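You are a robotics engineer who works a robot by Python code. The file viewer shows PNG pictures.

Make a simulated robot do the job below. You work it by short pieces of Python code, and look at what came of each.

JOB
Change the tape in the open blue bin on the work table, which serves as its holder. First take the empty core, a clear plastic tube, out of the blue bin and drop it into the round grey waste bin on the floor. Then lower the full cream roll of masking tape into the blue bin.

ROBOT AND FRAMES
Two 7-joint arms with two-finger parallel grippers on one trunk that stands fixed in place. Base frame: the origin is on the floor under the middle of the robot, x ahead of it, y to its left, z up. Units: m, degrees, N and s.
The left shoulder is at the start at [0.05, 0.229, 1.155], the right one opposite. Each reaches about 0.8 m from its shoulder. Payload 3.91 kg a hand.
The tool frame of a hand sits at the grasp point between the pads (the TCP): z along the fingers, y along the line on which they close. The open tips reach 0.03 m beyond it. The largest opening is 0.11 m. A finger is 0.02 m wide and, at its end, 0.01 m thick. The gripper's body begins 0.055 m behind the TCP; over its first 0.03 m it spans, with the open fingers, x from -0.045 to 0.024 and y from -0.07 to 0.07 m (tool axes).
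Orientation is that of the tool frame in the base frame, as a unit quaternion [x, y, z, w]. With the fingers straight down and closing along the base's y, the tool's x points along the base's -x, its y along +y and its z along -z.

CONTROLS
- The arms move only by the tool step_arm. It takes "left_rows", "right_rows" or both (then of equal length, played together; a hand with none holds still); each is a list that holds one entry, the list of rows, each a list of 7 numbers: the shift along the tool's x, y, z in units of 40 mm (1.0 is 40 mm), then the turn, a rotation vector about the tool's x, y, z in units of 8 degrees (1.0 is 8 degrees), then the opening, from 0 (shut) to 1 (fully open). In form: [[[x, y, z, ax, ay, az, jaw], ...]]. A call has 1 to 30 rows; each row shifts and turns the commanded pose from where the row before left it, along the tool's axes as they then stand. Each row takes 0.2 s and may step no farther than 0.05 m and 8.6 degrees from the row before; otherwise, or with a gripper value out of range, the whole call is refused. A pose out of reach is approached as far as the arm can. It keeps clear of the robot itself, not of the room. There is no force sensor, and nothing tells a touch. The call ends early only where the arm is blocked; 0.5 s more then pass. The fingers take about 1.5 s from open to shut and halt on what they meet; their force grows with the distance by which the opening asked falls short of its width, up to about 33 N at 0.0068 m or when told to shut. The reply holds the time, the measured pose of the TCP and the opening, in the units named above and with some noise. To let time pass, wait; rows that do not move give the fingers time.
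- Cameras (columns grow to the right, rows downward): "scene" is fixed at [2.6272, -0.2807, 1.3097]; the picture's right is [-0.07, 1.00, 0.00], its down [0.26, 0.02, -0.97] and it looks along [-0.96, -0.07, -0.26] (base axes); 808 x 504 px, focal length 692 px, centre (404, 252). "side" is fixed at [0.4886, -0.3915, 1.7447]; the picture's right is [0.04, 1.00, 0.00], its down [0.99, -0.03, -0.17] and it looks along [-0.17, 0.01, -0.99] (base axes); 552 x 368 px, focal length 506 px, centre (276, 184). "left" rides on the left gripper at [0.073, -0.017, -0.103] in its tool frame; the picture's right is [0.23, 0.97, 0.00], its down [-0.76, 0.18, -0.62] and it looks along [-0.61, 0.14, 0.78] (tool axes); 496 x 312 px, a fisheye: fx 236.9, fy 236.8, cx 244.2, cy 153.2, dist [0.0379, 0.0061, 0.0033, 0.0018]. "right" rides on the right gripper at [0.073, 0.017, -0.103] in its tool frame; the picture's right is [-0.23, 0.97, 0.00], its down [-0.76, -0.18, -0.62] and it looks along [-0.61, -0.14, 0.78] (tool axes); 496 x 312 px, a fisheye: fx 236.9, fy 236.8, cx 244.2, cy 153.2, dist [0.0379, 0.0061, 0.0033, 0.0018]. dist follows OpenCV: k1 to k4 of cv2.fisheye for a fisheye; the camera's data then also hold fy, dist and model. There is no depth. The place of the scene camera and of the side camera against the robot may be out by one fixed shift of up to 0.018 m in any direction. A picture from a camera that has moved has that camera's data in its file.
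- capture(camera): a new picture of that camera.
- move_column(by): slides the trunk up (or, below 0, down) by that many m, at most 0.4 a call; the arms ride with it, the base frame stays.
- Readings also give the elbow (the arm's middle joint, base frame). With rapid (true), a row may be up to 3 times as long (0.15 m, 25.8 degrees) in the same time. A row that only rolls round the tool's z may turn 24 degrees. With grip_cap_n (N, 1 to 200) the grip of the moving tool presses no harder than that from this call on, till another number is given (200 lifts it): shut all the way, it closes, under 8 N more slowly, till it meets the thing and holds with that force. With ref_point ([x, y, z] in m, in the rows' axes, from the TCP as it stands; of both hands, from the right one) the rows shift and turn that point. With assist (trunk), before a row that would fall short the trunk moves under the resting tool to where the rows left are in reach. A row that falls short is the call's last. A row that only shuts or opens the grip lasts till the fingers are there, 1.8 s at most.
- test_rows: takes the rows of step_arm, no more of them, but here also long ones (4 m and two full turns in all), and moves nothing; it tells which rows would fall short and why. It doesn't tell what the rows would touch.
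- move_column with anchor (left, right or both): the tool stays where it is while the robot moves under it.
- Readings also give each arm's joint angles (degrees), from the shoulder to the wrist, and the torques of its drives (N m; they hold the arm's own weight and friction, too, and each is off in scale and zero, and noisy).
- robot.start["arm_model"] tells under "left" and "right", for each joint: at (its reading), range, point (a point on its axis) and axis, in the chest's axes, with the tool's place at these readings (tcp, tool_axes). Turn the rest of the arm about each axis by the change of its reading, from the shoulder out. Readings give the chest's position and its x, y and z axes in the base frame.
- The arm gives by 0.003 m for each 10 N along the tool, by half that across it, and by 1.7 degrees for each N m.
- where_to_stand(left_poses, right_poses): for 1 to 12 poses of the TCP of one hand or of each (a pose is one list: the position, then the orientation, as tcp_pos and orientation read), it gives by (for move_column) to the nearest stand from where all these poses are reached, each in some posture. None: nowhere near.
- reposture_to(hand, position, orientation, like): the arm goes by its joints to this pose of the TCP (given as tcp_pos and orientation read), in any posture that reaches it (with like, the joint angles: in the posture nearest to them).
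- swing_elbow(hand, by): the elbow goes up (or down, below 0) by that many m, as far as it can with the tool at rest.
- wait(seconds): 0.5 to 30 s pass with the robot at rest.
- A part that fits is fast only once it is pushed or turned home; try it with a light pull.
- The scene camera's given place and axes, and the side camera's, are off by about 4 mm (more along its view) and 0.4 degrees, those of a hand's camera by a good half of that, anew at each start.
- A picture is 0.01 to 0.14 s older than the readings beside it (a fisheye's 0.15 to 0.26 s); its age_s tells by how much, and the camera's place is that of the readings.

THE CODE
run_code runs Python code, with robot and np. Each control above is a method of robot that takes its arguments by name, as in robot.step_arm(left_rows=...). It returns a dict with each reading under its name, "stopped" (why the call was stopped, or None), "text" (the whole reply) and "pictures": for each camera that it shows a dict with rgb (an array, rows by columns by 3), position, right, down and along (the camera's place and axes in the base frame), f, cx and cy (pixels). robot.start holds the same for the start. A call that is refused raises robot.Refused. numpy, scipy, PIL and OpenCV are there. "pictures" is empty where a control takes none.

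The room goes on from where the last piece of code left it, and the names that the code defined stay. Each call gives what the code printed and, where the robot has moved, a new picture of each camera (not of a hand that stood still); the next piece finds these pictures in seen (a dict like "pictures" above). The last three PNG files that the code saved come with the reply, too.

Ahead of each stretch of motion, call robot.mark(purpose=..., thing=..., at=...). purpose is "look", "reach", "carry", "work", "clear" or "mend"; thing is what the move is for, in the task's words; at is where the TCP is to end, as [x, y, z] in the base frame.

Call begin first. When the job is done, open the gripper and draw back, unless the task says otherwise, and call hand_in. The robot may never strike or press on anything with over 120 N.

Request:
begin()

```text
The code runs in /workdir/runs/start0.
t: 0.0
left_tcp_pos: [0.4158, -0.0232, 1.1779]
left_orientation: [-0.001, 1.0, 0.0, 0.0]
left_gripper_width: 0.1101
left_joint angles: [122.8, 8.5, -93.5, 80.1, -58.2, 96.9, -107.4]
left_joint torques: [17.15, 1.99, 5.03, -1.69, -0.11, 0.14, -0.24]
left_elbow: [0.3103, 0.255, 1.324]
right_tcp_pos: [0.2658, -0.4004, 1.1361]
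right_orientation: [0.0, 1.0, -0.001, -0.001]
right_gripper_width: 0.1101
right_joint angles: [35.8, 114.7, -12.3, 123.5, -58.9, 99.2, -154.4]
right_joint torques: [1.89, 5.51, 3.17, -3.0, -0.02, 0.06, -0.03]
right_elbow: [-0.0083, -0.5122, 1.2698]
trunk travel left (down, up): [-0.375, 0.128]
chest position: [0.0001, 0.0002, 1.1553]
chest axes: [[1.0, 0.0, 0.0], [0.0, 1.0, 0.0], [0.0, 0.0, 1.0]]
at 0 s; pictures: scene, right, left, side
```

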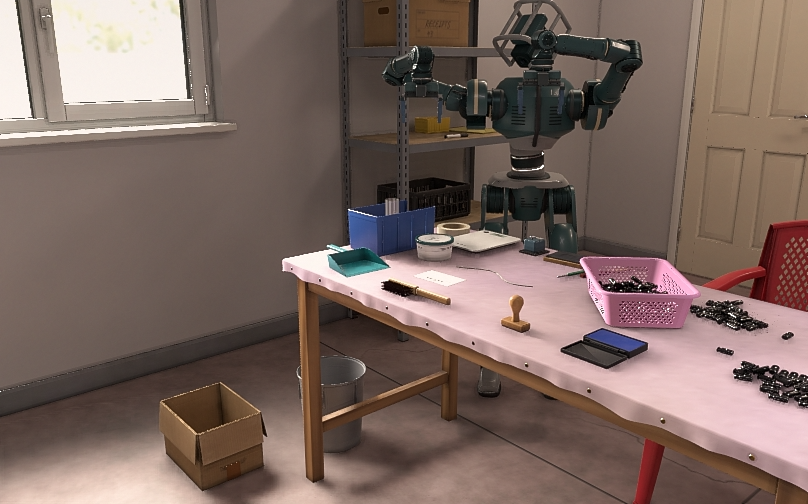

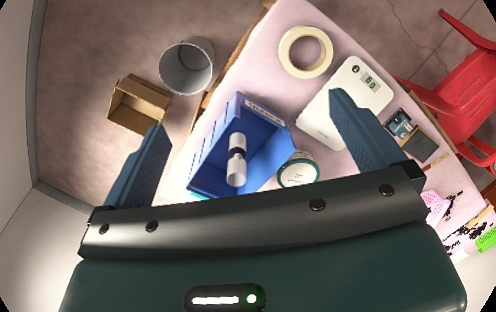

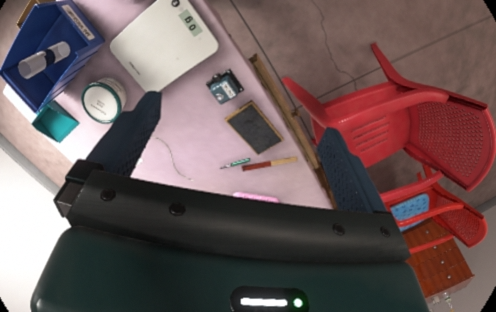

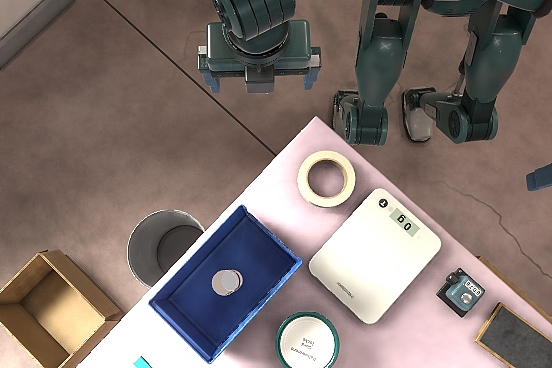

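```python
import numpy as np, cv2
from PIL import Image
S=robot.start
print(S.keys())
for k,p in S['pictures'].items():
    print(k,{a:(b if a!='rgb' else b.shape) for a,b in p.items()})
print(S['arm_model'])
def crop(p,box,s,name):
    im=Image.fromarray(p['rgb']).crop(box); im=im.resize((im.width*s,im.height*s),Image.BICUBIC); im.save(name)
P=S['pictures']
crop(P['scene'],(320,170,520,300),6,'a.png')
crop(P['side'],(110,100,380,368),4,'b.png')
crop(P['right'],(140,10,360,220),5,'c.png')
```

```text
dict_keys(['stopped', 'text', 't', 'left_tcp_pos', 'left_orientation', 'left_gripper_width', 'left_joint angles', 'left_joint torques', 'left_elbow', 'right_tcp_pos', 'right_orientation', 'right_gripper_width', 'right_joint angles', 'right_joint torques', 'right_elbow', 'trunk travel left (down, up)', 'chest position', 'chest axes', 'pictures', 'arm_model'])
scene {'position': array([ 2.6272, -0.2807,  1.3097]), 'right': array([-0.0739,  0.9973,  0.    ]), 'down': array([ 0.2587,  0.0192, -0.9658]), 'along': array([-0.9631, -0.0714, -0.2594]), 'f': 692.4, 'cx': 404.0, 'cy': 252.0, 'age_s': 0.09, 'rgb': (504, 808, 3)}
right {'position': array([ 0.1924, -0.3832,  1.2392]), 'right': array([0.2273, 0.9738, 0.0011]), 'down': array([ 0.7616, -0.1784,  0.623 ]), 'along': array([ 0.6069, -0.1409, -0.7823]), 'f': 236.9, 'cx': 244.2, 'cy': 153.2, 'fy': 236.8, 'dist': array([0.0379, 0.0061, 0.0033, 0.0018]), 'model': 'fisheye', 'age_s': 0.164, 'rgb': (312, 496, 3)}
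left {'position': array([ 0.3432, -0.0393,  1.282 ]), 'right': array([-2.272e-01,  9.739e-01, -1.000e-04]), 'down': array([0.7613, 0.1776, 0.6235]), 'along': array([ 0.6072,  0.1416, -0.7818]), 'f': 236.9, 'cx': 244.2, 'cy': 153.2, 'fy': 236.8, 'dist': array([0.0379, 0.0061, 0.0033, 0.0018]), 'model': 'fisheye', 'age_s': 0.244, 'rgb': (312, 496, 3)}
side {'position': array([ 0.4886, -0.3915,  1.7447]), 'right': array([0.0354, 0.9994, 0.    ]), 'down': array([ 0.9854, -0.0349, -0.1666]), 'along': array([-0.1665,  0.0059, -0.986 ]), 'f': 505.5, 'cx': 276.0, 'cy': 184.0, 'age_s': 0.088, 'rgb': (368, 552, 3)}
{'left': {'at': [122.8, 8.51, -93.48, 80.09, -58.22, 96.89, -107.38], 'range': [[-66.0, 170.0], [-23.0, 147.0], [-147.0, 147.0], [2.0, 144.0], [-164.0, 164.0], [-115.0, 115.0], [-172.0, 172.0]], 'point': [[0.05, 0.1646, 0.0], [0.05, 0.229, 0.0], [0.1273, 0.2428, 0.0498], [0.3109, 0.2551, 0.1666], [0.3553, 0.1705, 0.1887], [0.416, -0.0226, 0.2133], [0.416, -0.0227, 0.1583]], 'axis': [[0.0, -1.0, 0.0], [-0.5417, 0.0, 0.8406], [-0.8313, -0.148, -0.5357], [0.5331, 0.0601, -0.8439], [-0.2978, 0.947, -0.1207], [0.954, 0.2999, -0.0001], [-0.0001, 0.0007, 1.0]], 'slides': [False, False, False, False, False, False, False], 'tcp': [0.416, -0.0228, 0.0233], 'tool_axes': [[-1.0, -0.0012, -0.0001], [-0.0012, 1.0, -0.0007], [0.0001, -0.0007, -1.0]]}, 'right': {'at': [35.84, 114.66, -12.33, 123.46, -58.87, 99.18, -154.4], 'range': [[-66.0, 170.0], [-23.0, 147.0], [-147.0, 147.0], [2.0, 144.0], [-164.0, 164.0], [-115.0, 115.0], [-172.0, 172.0]], 'point': [[0.05, -0.1646, 0.0], [0.05, -0.229, 0.0], [0.0273, -0.3135, 0.0315], [-0.0076, -0.5125, 0.1131], [0.0838, -0.4877, 0.1387], [0.2654, -0.4006, 0.1712], [0.2654, -0.4007, 0.1162]], 'axis': [[0.0, -1.0, 0.0], [-0.8107, 0.0, -0.5855], [-0.2443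, -0.9088, 0.3382], [-0.3466, 0.4076, 0.8448], [0.8902, 0.4267, 0.1594], [-0.4322, 0.9018, -0.0004], [0.0001, -0.0004, -1.0]], 'slides': [False, False, False, False, False, False, False], 'tcp': [0.2654, -0.4007, -0.0188], 'tool_axes': [[-1.0, -0.0002, -0.0001], [-0.0002, 1.0, -0.0004], [0.0001, -0.0004, -1.0]]}}
at 0 s; pictures: a.png, b.png, c.png
```

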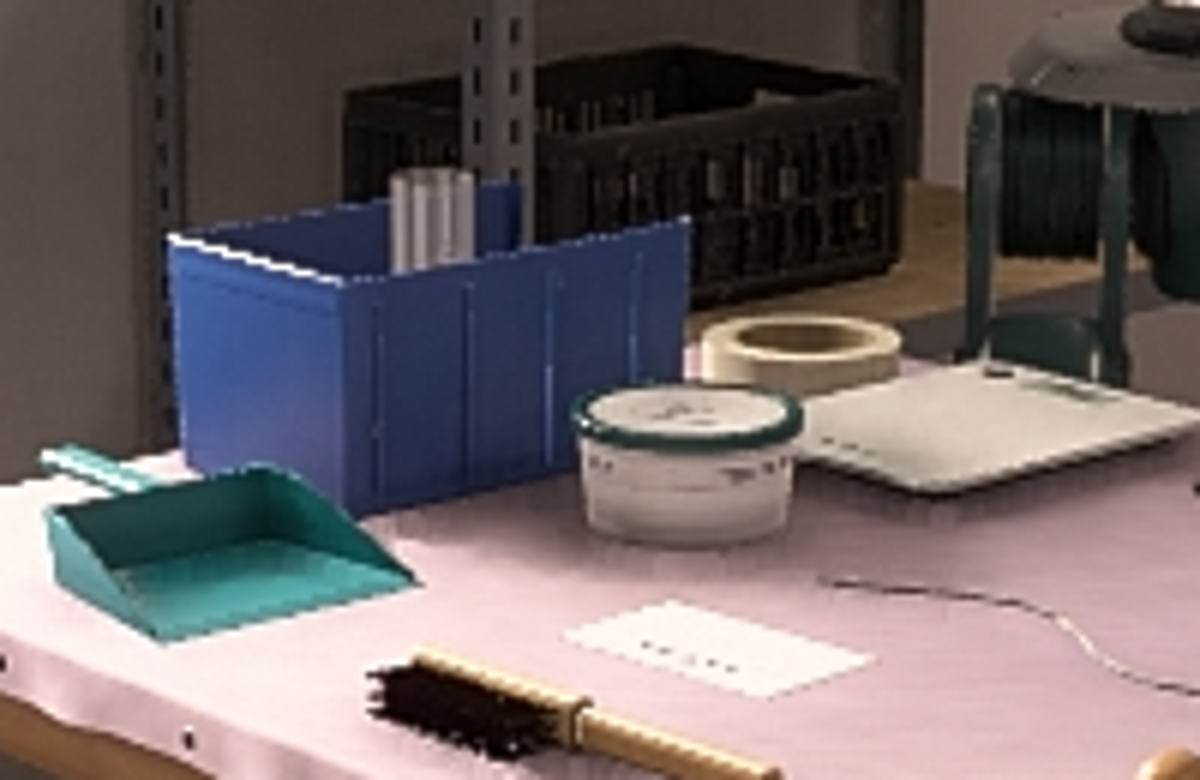

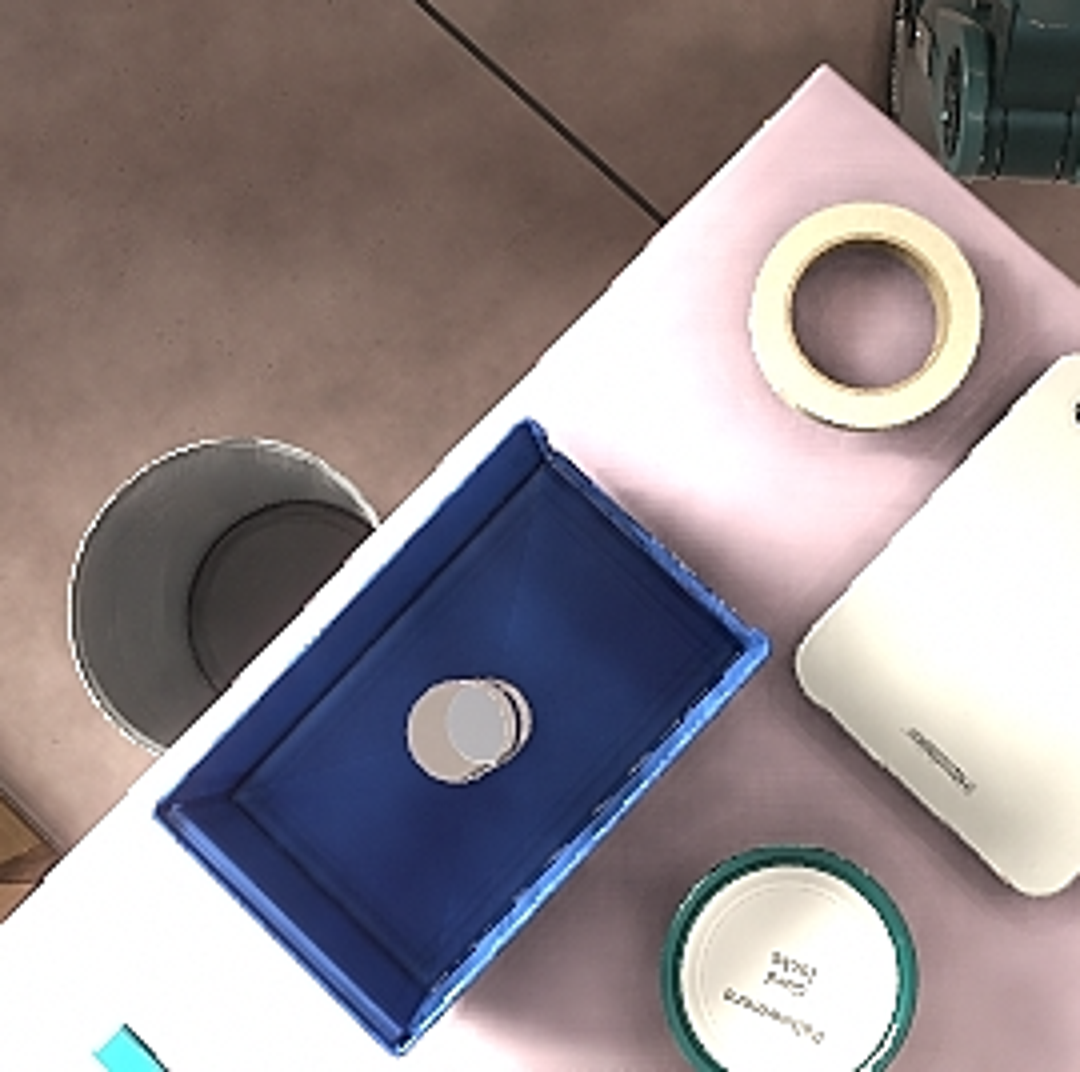

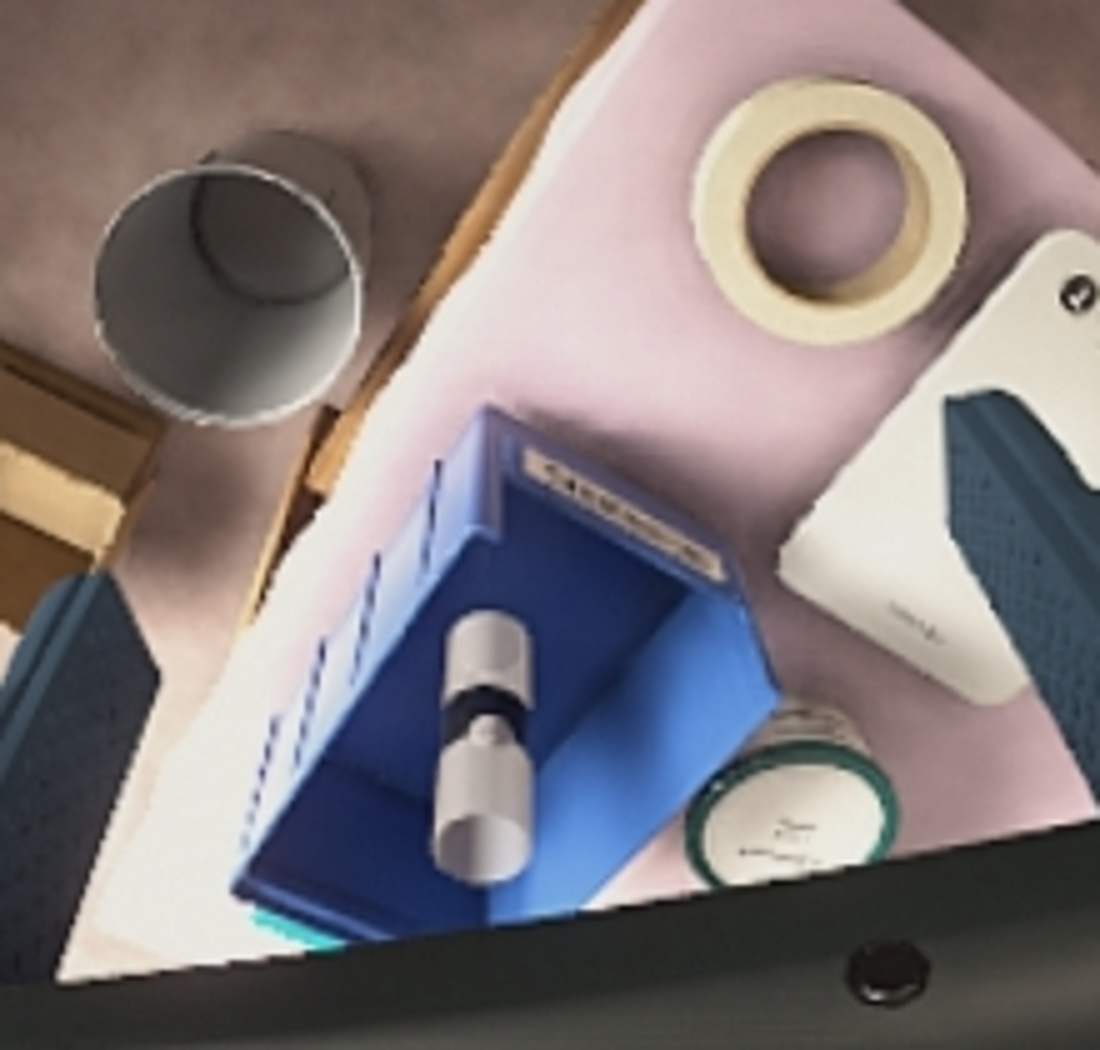

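```python
def ray(p,u,v):
    if p.get('model')=='fisheye':
        K=np.array([[p['f'],0,p['cx']],[0,p['fy'],p['cy']],[0,0,1.]])
        x,y=cv2.fisheye.undistortPoints(np.array([[[u,v]]],float),K,np.array(p['dist'],float))[0,0]
    else:
        x=(u-p['cx'])/p['f'];y=(v-p['cy'])/p['f']
    d=x*np.array(p['right'])+y*np.array(p['down'])+np.array(p['along'])
    return np.array(p['position']),d/np.linalg.norm(d)
def proj(p,X):
    X=np.atleast_2d(X)-p['position']
    c=np.c_[X@p['right'],X@p['down'],X@p['along']]
    if p.get('model')=='fisheye':
        r=np.hypot(c[:,0],c[:,1]);th=np.arctan2(r,c[:,2]);k=p['dist']
        td=th*(1+k[0]*th**2+k[1]*th**4+k[2]*th**6+k[3]*th**8)
        return np.c_[p['cx']+p['f']*td*c[:,0]/r,p['cy']+p['fy']*td*c[:,1]/r]
    return np.c_[p['cx']+p['f']*c[:,0]/c[:,2],p['cy']+p['f']*c[:,1]/c[:,2]]
def onz(p,u,v,z):
    o,d=ray(p,u,v);return o+d*(z-o[2])/d[2]
def tri(*obs):
    A=np.zeros((3,3));b=np.zeros(3);R=[]
    for p,u,v in obs:
        o,d=ray(p,u,v);M=np.eye(3)-np.outer(d,d);A+=M;b+=M@o;R.append((o,M))
    X=np.linalg.solve(A,b)
    return X.round(4),[round(float(np.linalg.norm(M@(X-o))),4) for o,M in R]
np.set_printoptions(precision=4,suppress=True)
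def avg(cam,n=6):
    ims=[];
    for i in range(n):
        r=robot.capture(camera=cam);p=r['pictures'][cam];ims.append(p['rgb'].astype(float))
    p=dict(p);p['rgb']=np.mean(ims,0).round().astype(np.uint8);return p
P0={c:avg(c,4) for c in ['scene','side','right','left']}
sc=lambda x,y:(P0['scene'],320+x/6-.5,170+y/6-.5)
sd=lambda x,y:(P0['side'],110+x/4-.5,100+y/4-.5)
rt=lambda x,y:(P0['right'],140+x/5-.5,10+y/5-.5)
print('tube top',tri(sc(432,174),sd(459,731),rt(483,848)), tri(sd(459,731),rt(483,848)),tri(sc(432,174),sd(459,731)))
print('roll top',tri(sc(802,335),sd(866,314),rt(830,210)),tri(sd(866,314),rt(830,210)),tri(sc(802,335),sd(866,314)))
print('bin corner far-right',tri(sc(170,236),sd(155,812),rt(232,888)))
print('bin corner far-left',tri(sc(342,282),sd(400,1056)))
print('bin corner near-left',tri(sc(690,217),sd(770,645),rt(783,697)))
print('bin corner near-right',tri(sc(520,182),sd(530,420),rt(480,528)))
print('tub top',tri(sc(688,410),sd(789,975),rt(793,830)))
crop(P0['left'],(0,0,240,180),5,'a.png')
crop(P0['right'],(180,80,310,210),8,'b.png')
crop(P0['scene'],(140,320,400,504),4,'c.png')
```

```text
tube top (array([ 0.5067, -0.4752,  0.9104]), [0.0018, 0.001, 0.0027]) (array([ 0.5064, -0.4742,  0.9106]), [0.0018, 0.0018]) (array([ 0.5062, -0.4765,  0.9105]), [0.0005, 0.0005])
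roll top (array([ 0.3225, -0.2886,  0.7871]), [0.0049, 0.0039, 0.0056]) (array([ 0.3216, -0.2931,  0.8012]), [0.0025, 0.0025]) (array([ 0.3181, -0.2864,  0.7849]), [0.0026, 0.0026])
bin corner far-right (array([ 0.5372, -0.6053,  0.8798]), [0.0054, 0.0021, 0.0067])
bin corner far-left (array([ 0.6367, -0.5077,  0.8803]), [0.0021, 0.0021])
bin corner near-left (array([ 0.4773, -0.3463,  0.885 ]), [0.0029, 0.0018, 0.0025])
bin corner near-right (array([ 0.3797, -0.4428,  0.8848]), [0.0032, 0.0041, 0.0029])
tub top (array([ 0.6204, -0.3415,  0.8154]), [0.0024, 0.0011, 0.0025])
at 0 s; pictures: a.png, b.png, c.png
```

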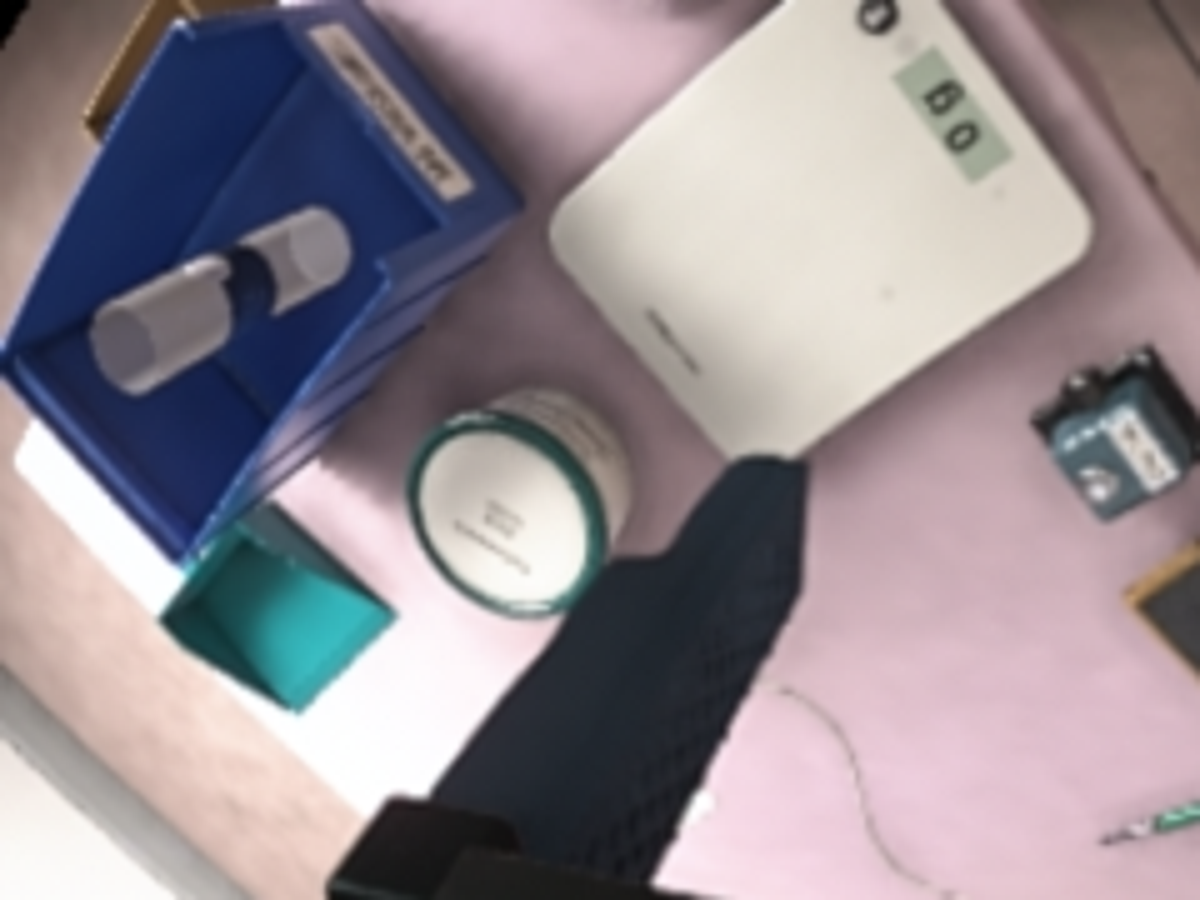

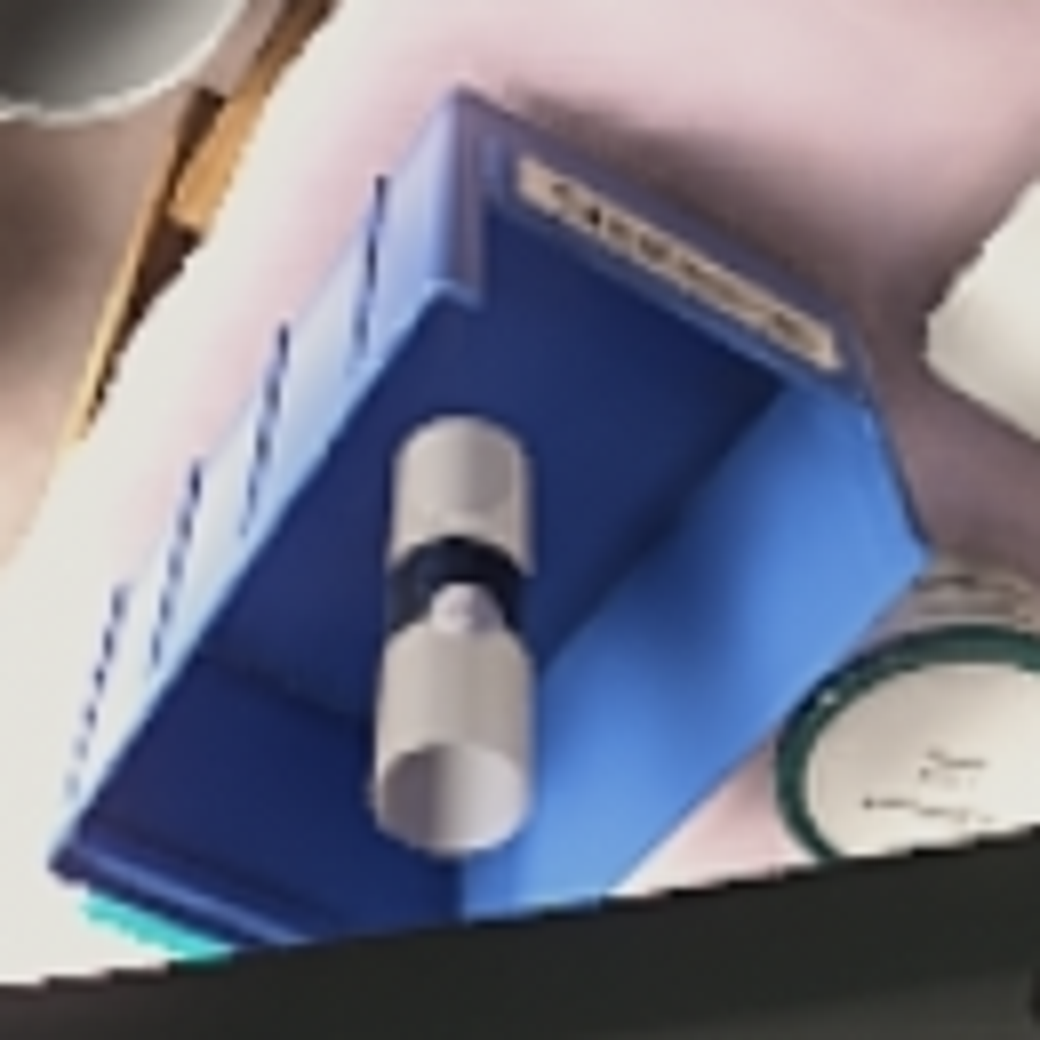

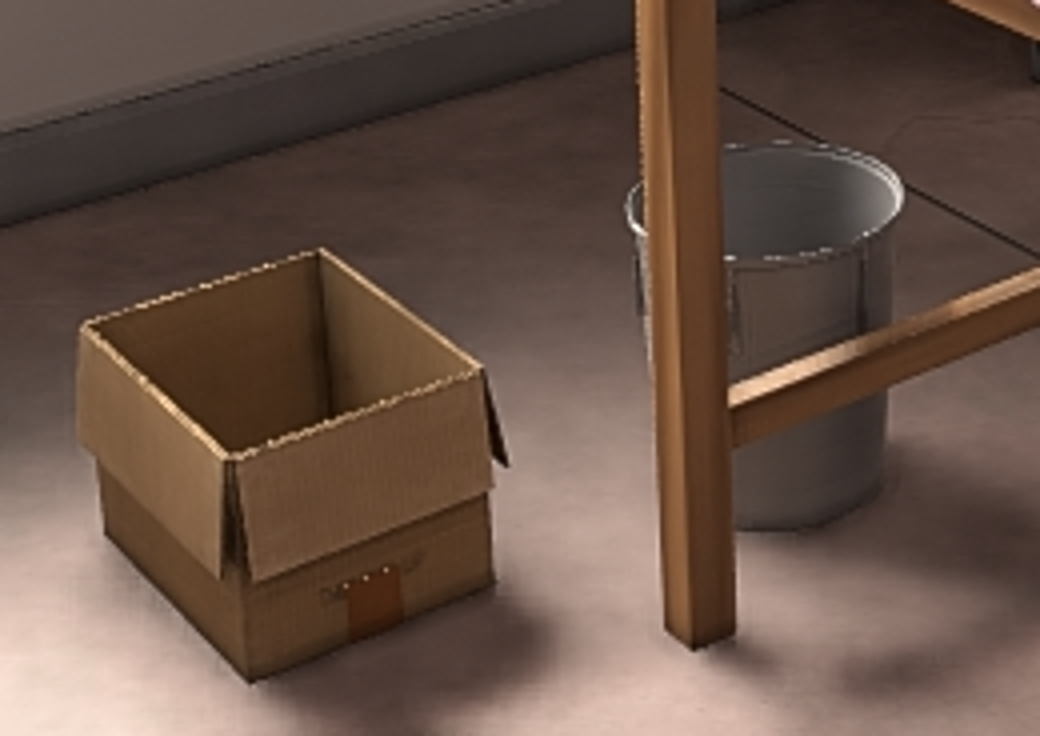

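```python
lf=lambda x,y:(P0['left'],x/5-.5,y/5-.5)
rb=lambda x,y:(P0['right'],180+x/8-.5,80+y/8-.5)
s2=lambda x,y:(P0['scene'],140+x/4-.5,320+y/4-.5)
print('tube top hand cams',tri(lf(125,350),rb(452,800)))
print('tube bottom',tri(lf(320,245),rb(463,468)))
print('bin near-left top',tri(lf(385,262),rb(928,555)), 'near-right top',tri(lf(180,22),rb(435,282)))
print('bin near-left bottom',tri(lf(523,205),rb(857,362)))
print('bin far-right top',tri(lf(2,365),rb(50,868)))
print('waste rim',tri(s2(765,203),rt(228,295)))
for z in (0.28,0.3):
    print(z,[onz(*rt(*q),z) for q in [(95,290),(362,300),(225,166),(230,425)]],[onz(*sd(*q),z) for q in [(70,605),(235,440)]])
crop(P0['side'],(180,0,340,110),7,'a.png')
crop(P0['scene'],(370,30,470,130),10,'b.png')
crop(P0['scene'],(490,10,600,130),9,'c.png')
```

```text
tube top hand cams (array([ 0.5315, -0.4799,  0.8873]), [0.0012, 0.0012])
tube bottom (array([ 0.5299, -0.4799,  0.7384]), [0.0016, 0.0016])
bin near-left top (array([ 0.4941, -0.3467,  0.8647]), [0.0014, 0.0014]) near-right top (array([ 0.3969, -0.4503,  0.8581]), [0.001, 0.001])
bin near-left bottom (array([ 0.5026, -0.3483,  0.7512]), [0.0053, 0.0053])
bin far-right top (array([ 0.5615, -0.6133,  0.8564]), [0.0, 0.0])
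waste rim (array([ 0.434 , -0.6956,  0.2872]), [0.0032, 0.0032])
0.28 [array([ 0.3968, -0.8061,  0.28  ]), array([ 0.4704, -0.5857,  0.28  ]), array([ 0.329 , -0.6604,  0.28  ]), array([ 0.551 , -0.7346,  0.28  ])] [array([ 0.4206, -0.8177,  0.28  ]), array([ 0.3055, -0.6992,  0.28  ])]
0.3 [array([ 0.3925, -0.7973,  0.3   ]), array([ 0.4646, -0.5815,  0.3   ]), array([ 0.3262, -0.6546,  0.3   ]), array([ 0.5436, -0.7273,  0.3   ])] [array([ 0.4215, -0.8119,  0.3   ]), array([ 0.308, -0.695,  0.3  ])]
at 0 s; pictures: a.png, b.png, c.png
```

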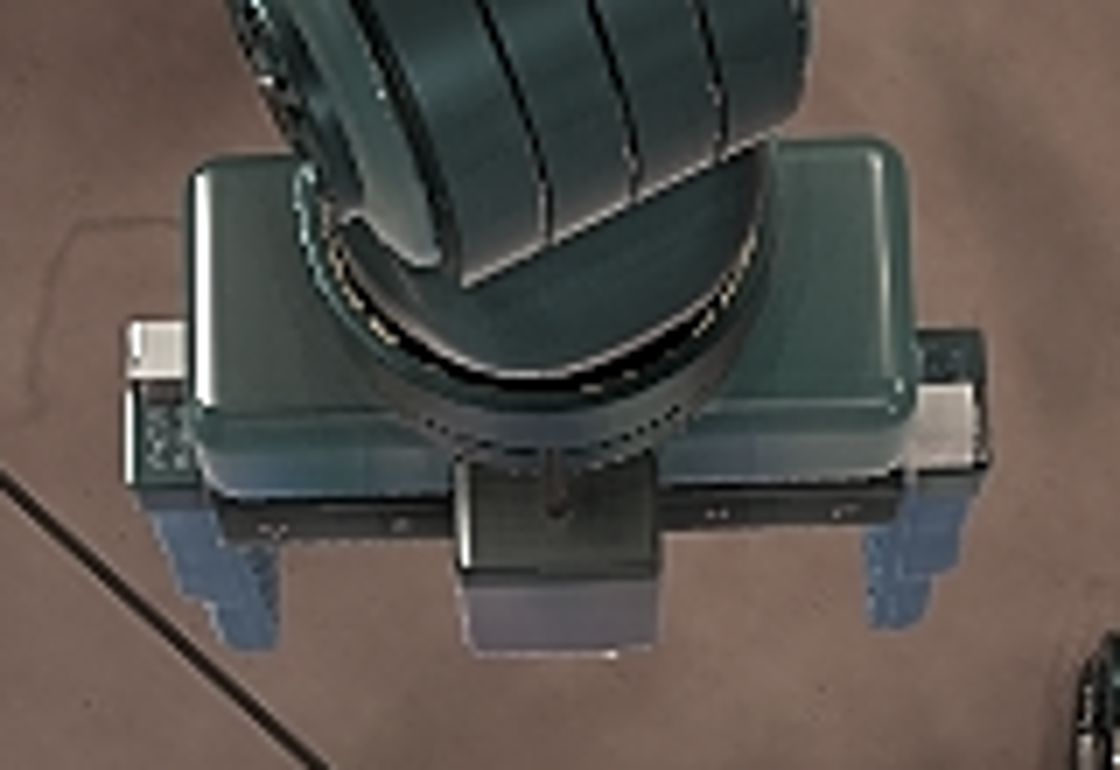

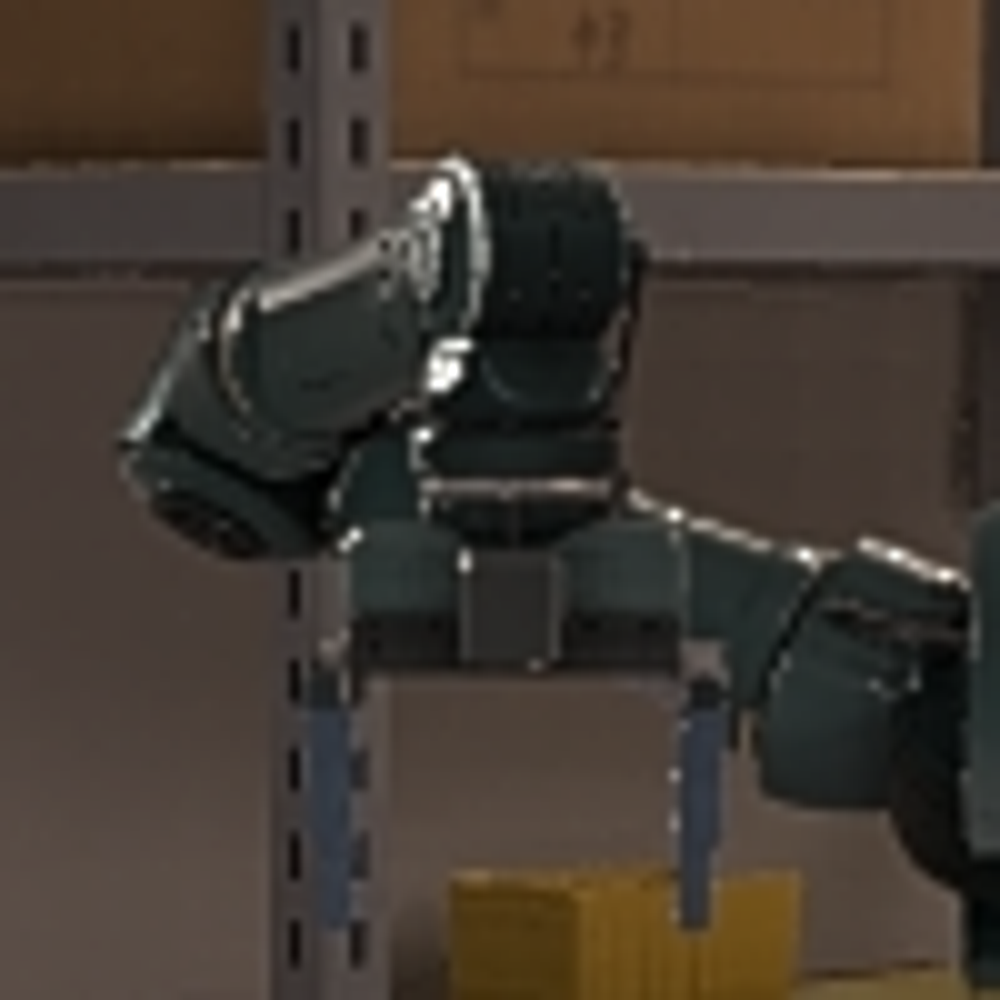

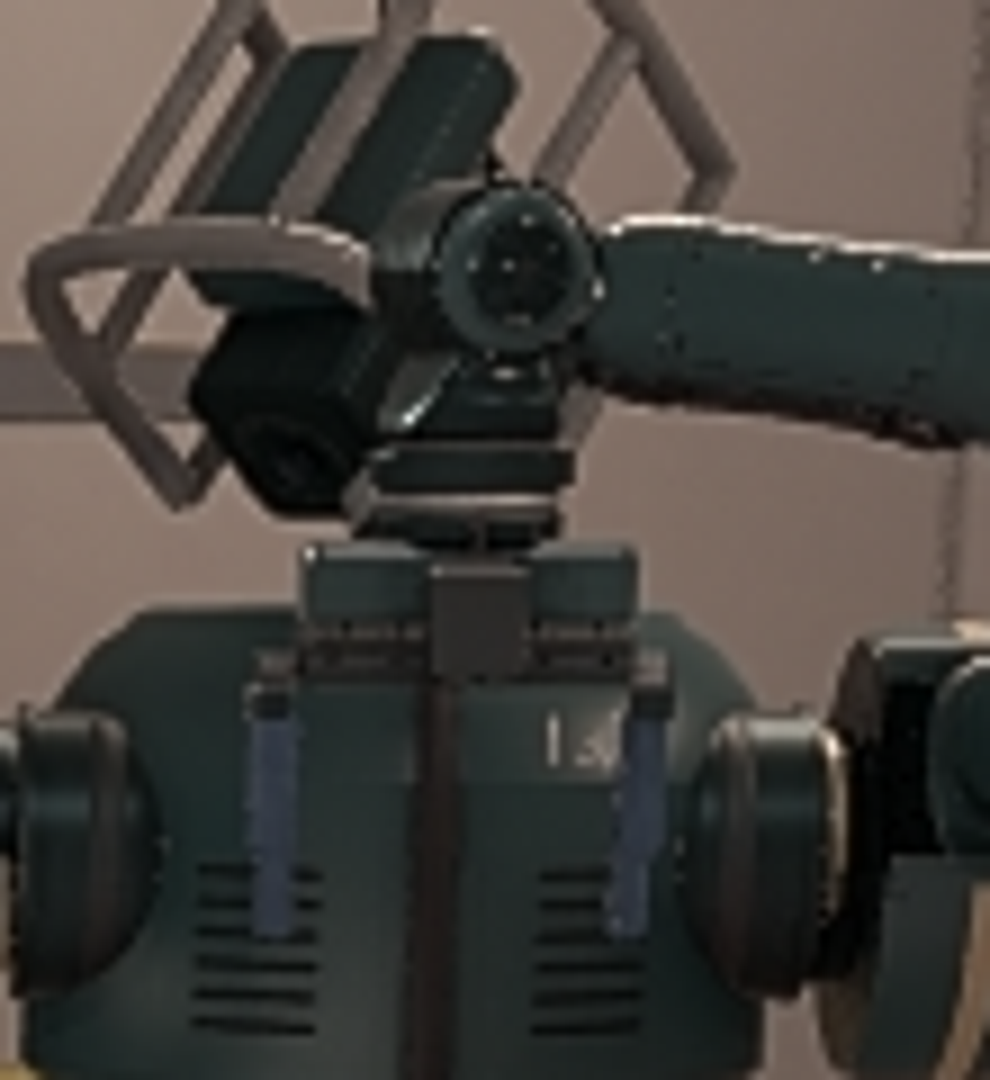

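```python
from scipy.spatial.transform import Rotation as Rot
def overlay(p,box,s,pts,name,lines=None):
    im=np.array(Image.fromarray(p['rgb']).crop(box).resize(((box[2]-box[0])*s,(box[3]-box[1])*s),Image.BICUBIC))
    for q in proj(p,np.array(pts)):
        cv2.circle(im,(int(round((q[0]+.5-box[0])*s)),int(round((q[1]+.5-box[1])*s))),2,(255,0,0) ,-1)
    Image.fromarray(im).save(name)
def gp(pos,q,w=0.11):
    R=Rot.from_quat(q).as_matrix();L=[]
    for sy in(-1,1):
        for x in(-.01,.01):
            for y in (w/2,w/2+.01): L.append([x,sy*y,.03])
    for x in(-.045,.024):
        for y in(-.07,0,.07): L.append([x,y,-.055])
    L.append([.073,.017,-.103])
    return np.array(pos)+np.array(L)@R.T
gr=gp(S['right_tcp_pos'],S['right_orientation']);gl=gp(S['left_tcp_pos'],S['left_orientation'])
overlay(P0['side'],(180,0,340,110),7,gr,'a.png')
overlay(P0['scene'],(390,40,590,130),6,np.r_[gr,gl],'b.png')
overlay(P0['side'],(492,140,552,220),10,gl,'c.png')
print(proj(P0['side'],gr))
```

```text
[[221.6522 107.0729]
 [214.0438 107.3268]
 [221.3842  92.5315]
 [213.8132  92.7823]
 [305.2263 104.2847]
 [312.8132 104.0316]
 [304.5474  89.7758]
 [312.097   89.5256]
 [201.2347 113.5505]
 [262.7579 111.4924]
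 [324.1634 109.4382]
 [200.5765  56.27  ]
 [260.9101  54.3055]
 [321.1306  52.3446]
 [274.0037  -7.3853]]
at 0 s; pictures: a.png, b.png, c.png
```

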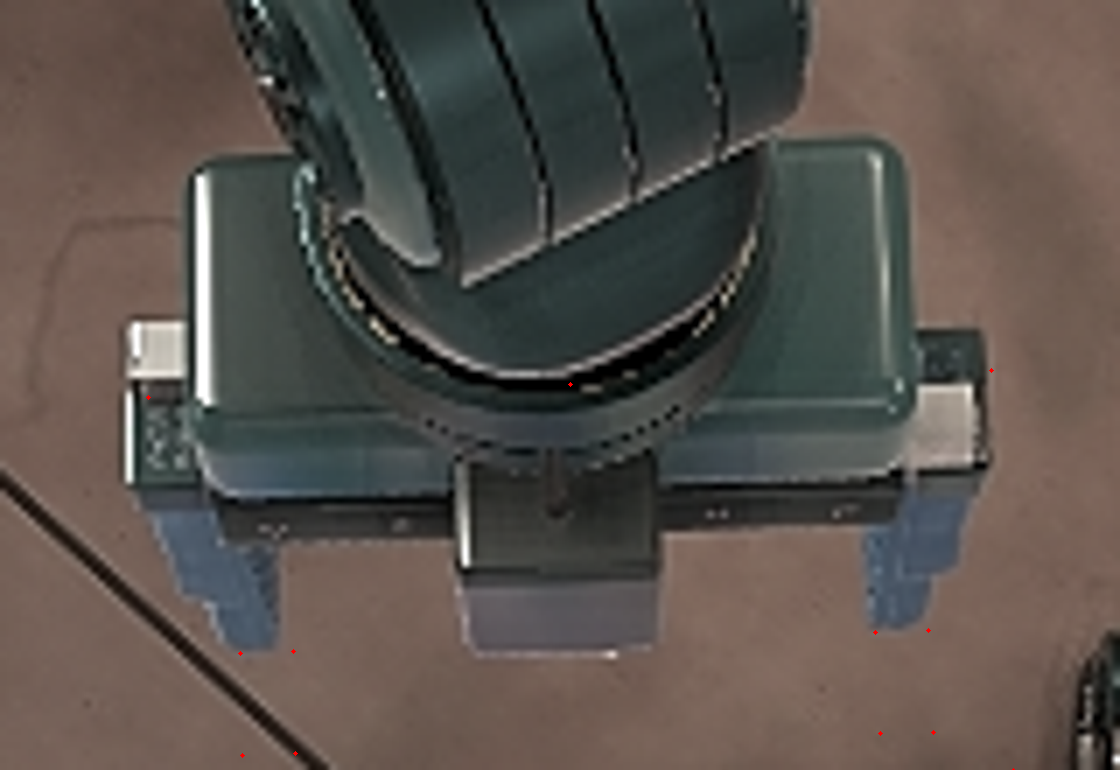

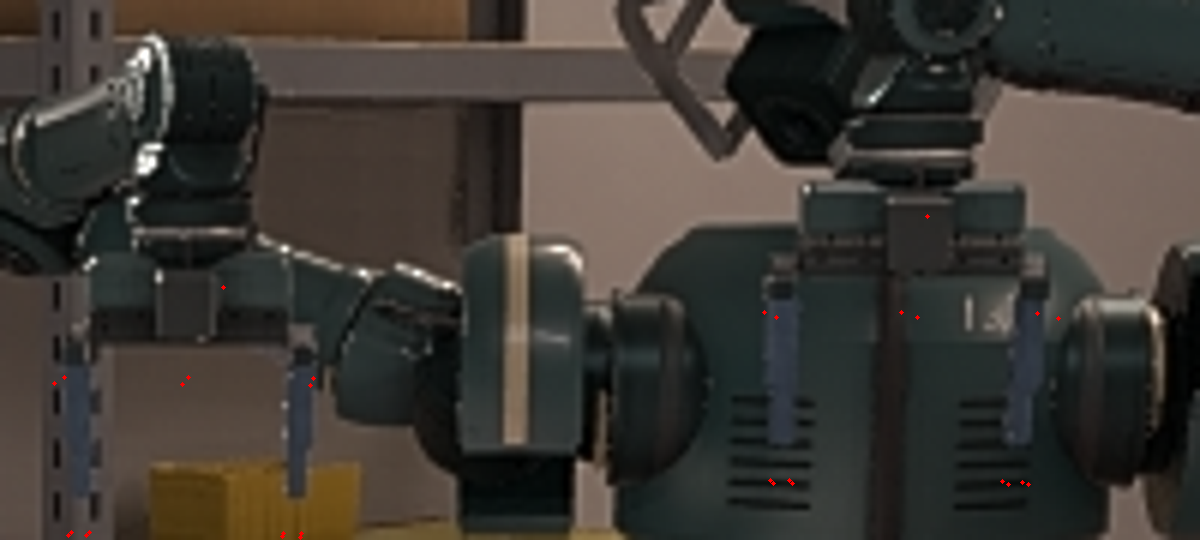

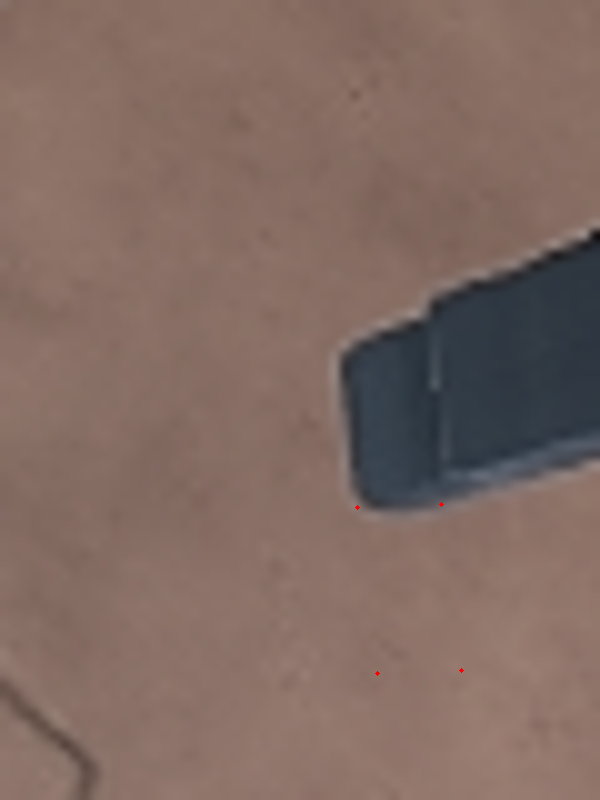

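```python
from scipy.optimize import least_squares
def adj(p,v):
    q=dict(p);R=Rot.from_rotvec(v[3:6]).as_matrix()
    q['position']=np.array(p['position'])+v[:3]
    for k in('right','down','along'):q[k]=R@np.array(p[k])
    return q
def toolpt(pos,q,l): return np.array(pos)+Rot.from_quat(q).apply(l)
rp,rq,lp,lq=S['right_tcp_pos'],S['right_orientation'],S['left_tcp_pos'],S['left_orientation']
z=lambda cam,x0,y0,s,x,y:(cam,x0+x/s-.5,y0+y/s-.5)
known=[(toolpt(rp,rq,[-.009,-.06,.03]),z('side',180,0,7,250,650)),(toolpt(rp,rq,[-.009,.06,.03]),z('side',180,0,7,897,630)),
 (toolpt(lp,lq,[0,-.064,.03]),z('side',492,140,10,348,430)),
 (toolpt(rp,rq,[-.009,-.06,.03]),z('scene',370,30,10,334,930)),(toolpt(rp,rq,[-.009,.06,.03]),z('scene',370,30,10,695,930)),
 (toolpt(lp,lq,[-.009,-.06,.03]),z('scene',490,10,9,272,938)),(toolpt(lp,lq,[-.009,.06,.03]),z('scene',490,10,9,626,938))]
SC=lambda x,y:z('scene',320,170,6,x,y);SD=lambda x,y:z('side',110,100,4,x,y);RT=lambda x,y:z('right',140,10,5,x,y);RB=lambda x,y:z('right',180,80,8,x,y);LF=lambda x,y:z('left',0,0,5,x,y)
pts={'tubetop':[SC(432,174),SD(459,731),RB(452,800),LF(125,350)],
 'tubebot':[RB(463,468),LF(320,245),SD(487,718)],
 'roll':[SC(802,335),SD(866,314),RT(829,211)],
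 'fr':[SC(170,236),SD(155,812),RB(50,868),LF(2,365)],
 'fl':[SC(342,282),SD(400,1056),LF(180,562)],
 'nl':[SC(690,217),SD(770,645),RB(932,555),LF(388,275)],
 'nr':[SD(530,420),RB(435,282),LF(178,20)],
 'tub':[SC(688,410),SD(789,975),LF(507,513)],
 'btn':[SC(997,371),('side',383,202.5),RT(1080,294),LF(877,13)],
 'waste':[z('scene',140,320,4,765,203),RT(228,295)]}
cams=['scene','side','right','left'];names=list(pts)
X0=np.array([tri(*[(P0[c],u,v) for c,u,v in pts[n]])[0] for n in names])
def res(v):
    C={c:adj(P0[c],v[6*i:6*i+6]) for i,c in enumerate(cams)};X=v[24:].reshape(-1,3);r=[]
    for i,c in enumerate(cams):
        r+=list(v[6*i:6*i+3]/(0.012 if i<2 else 0.0015))+list(v[6*i+3:6*i+6]/np.radians(.3 if i<2 else .2))
    for Y,(c,u,w) in known:r+=list((proj(C[c],Y)[0]-[u,w])/.6)
    for n,Y in zip(names,X):
        for c,u,w in pts[n]:r+=list((proj(C[c],Y)[0]-[u,w])/.7)
    return np.array(r)
o=least_squares(res,np.r_[np.zeros(24),X0.ravel()],loss='soft_l1')
print(o.x[:24].reshape(4,6));print(np.round(res(o.x),1))
for n,Y in zip(names,o.x[24:].reshape(-1,3)):print(n,Y)
CV={c:o.x[6*i:6*i+6] for i,c in enumerate(cams)}
C0={c:adj(P0[c],CV[c]) for c in cams}
crop(P0['side'],(285,135,370,220),11,'a.png')
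crop(P0['right'],(268,15,345,92),12,'b.png')
crop(P0['scene'],(425,212,485,252),18,'c.png')
```

```text
[[ 0.0103  0.003  -0.0133  0.0019 -0.0028  0.0018]
 [ 0.0164  0.0018 -0.0013 -0.0002 -0.0037 -0.0011]
 [ 0.0003  0.0012  0.0005  0.0014 -0.0012  0.0001]
 [-0.0011 -0.0001  0.0003 -0.0015  0.0015 -0.0018]]
[ 0.9  0.2 -1.1  0.4 -0.5  0.3  1.4  0.2 -0.1 -0.  -0.7 -0.2  0.2  0.8
  0.3  0.4 -0.3  0.  -0.7 -0.1  0.2 -0.4  0.4 -0.5  1.2  0.  -1.1 -0.4
  0.2  0.2  0.  -0.4 -0.9  0.2  0.7 -0.3  0.2  0.1  0.  -0.2 -0.1  0.4
  0.1  0.1  0.  -0.8 -0.4  0.2 -0.2 -0.8  0.5  0.4 -0.7  0.5 -0.3 -0.4
  0.9  0.3  0.3  0.3  0.3  0.2 -0.4 -0.2 -0.6  0.1  0.6  0.2 -0.6 -0.4
  0.3  1.  -0.5 -0.3  0.2  0.2 -0.1 -0.3  0.   0.  -0.8 -0.4  0.6  0.3
  0.3  0.  -0.2  0.4  0.2 -0.4 -0.3  0.6 -0.1 -0.3 -0.1  1.   0.2 -0.3
  0.  -0.5  0.3  0.1 -0.3  0.1]
tubetop [ 0.5264 -0.4762  0.893 ]
tubebot [ 0.5245 -0.4766  0.7465]
roll [ 0.3347 -0.2856  0.7654]
fr [ 0.556  -0.6085  0.863 ]
fl [ 0.6583 -0.507   0.863 ]
nl [ 0.4954 -0.3445  0.8666]
nr [ 0.3937 -0.4462  0.8653]
tub [ 0.6413 -0.339   0.7971]
btn [ 0.3886 -0.1761  0.7613]
waste [ 0.441  -0.6982  0.2646]
at 0 s; pictures: a.png, b.png, c.png
```

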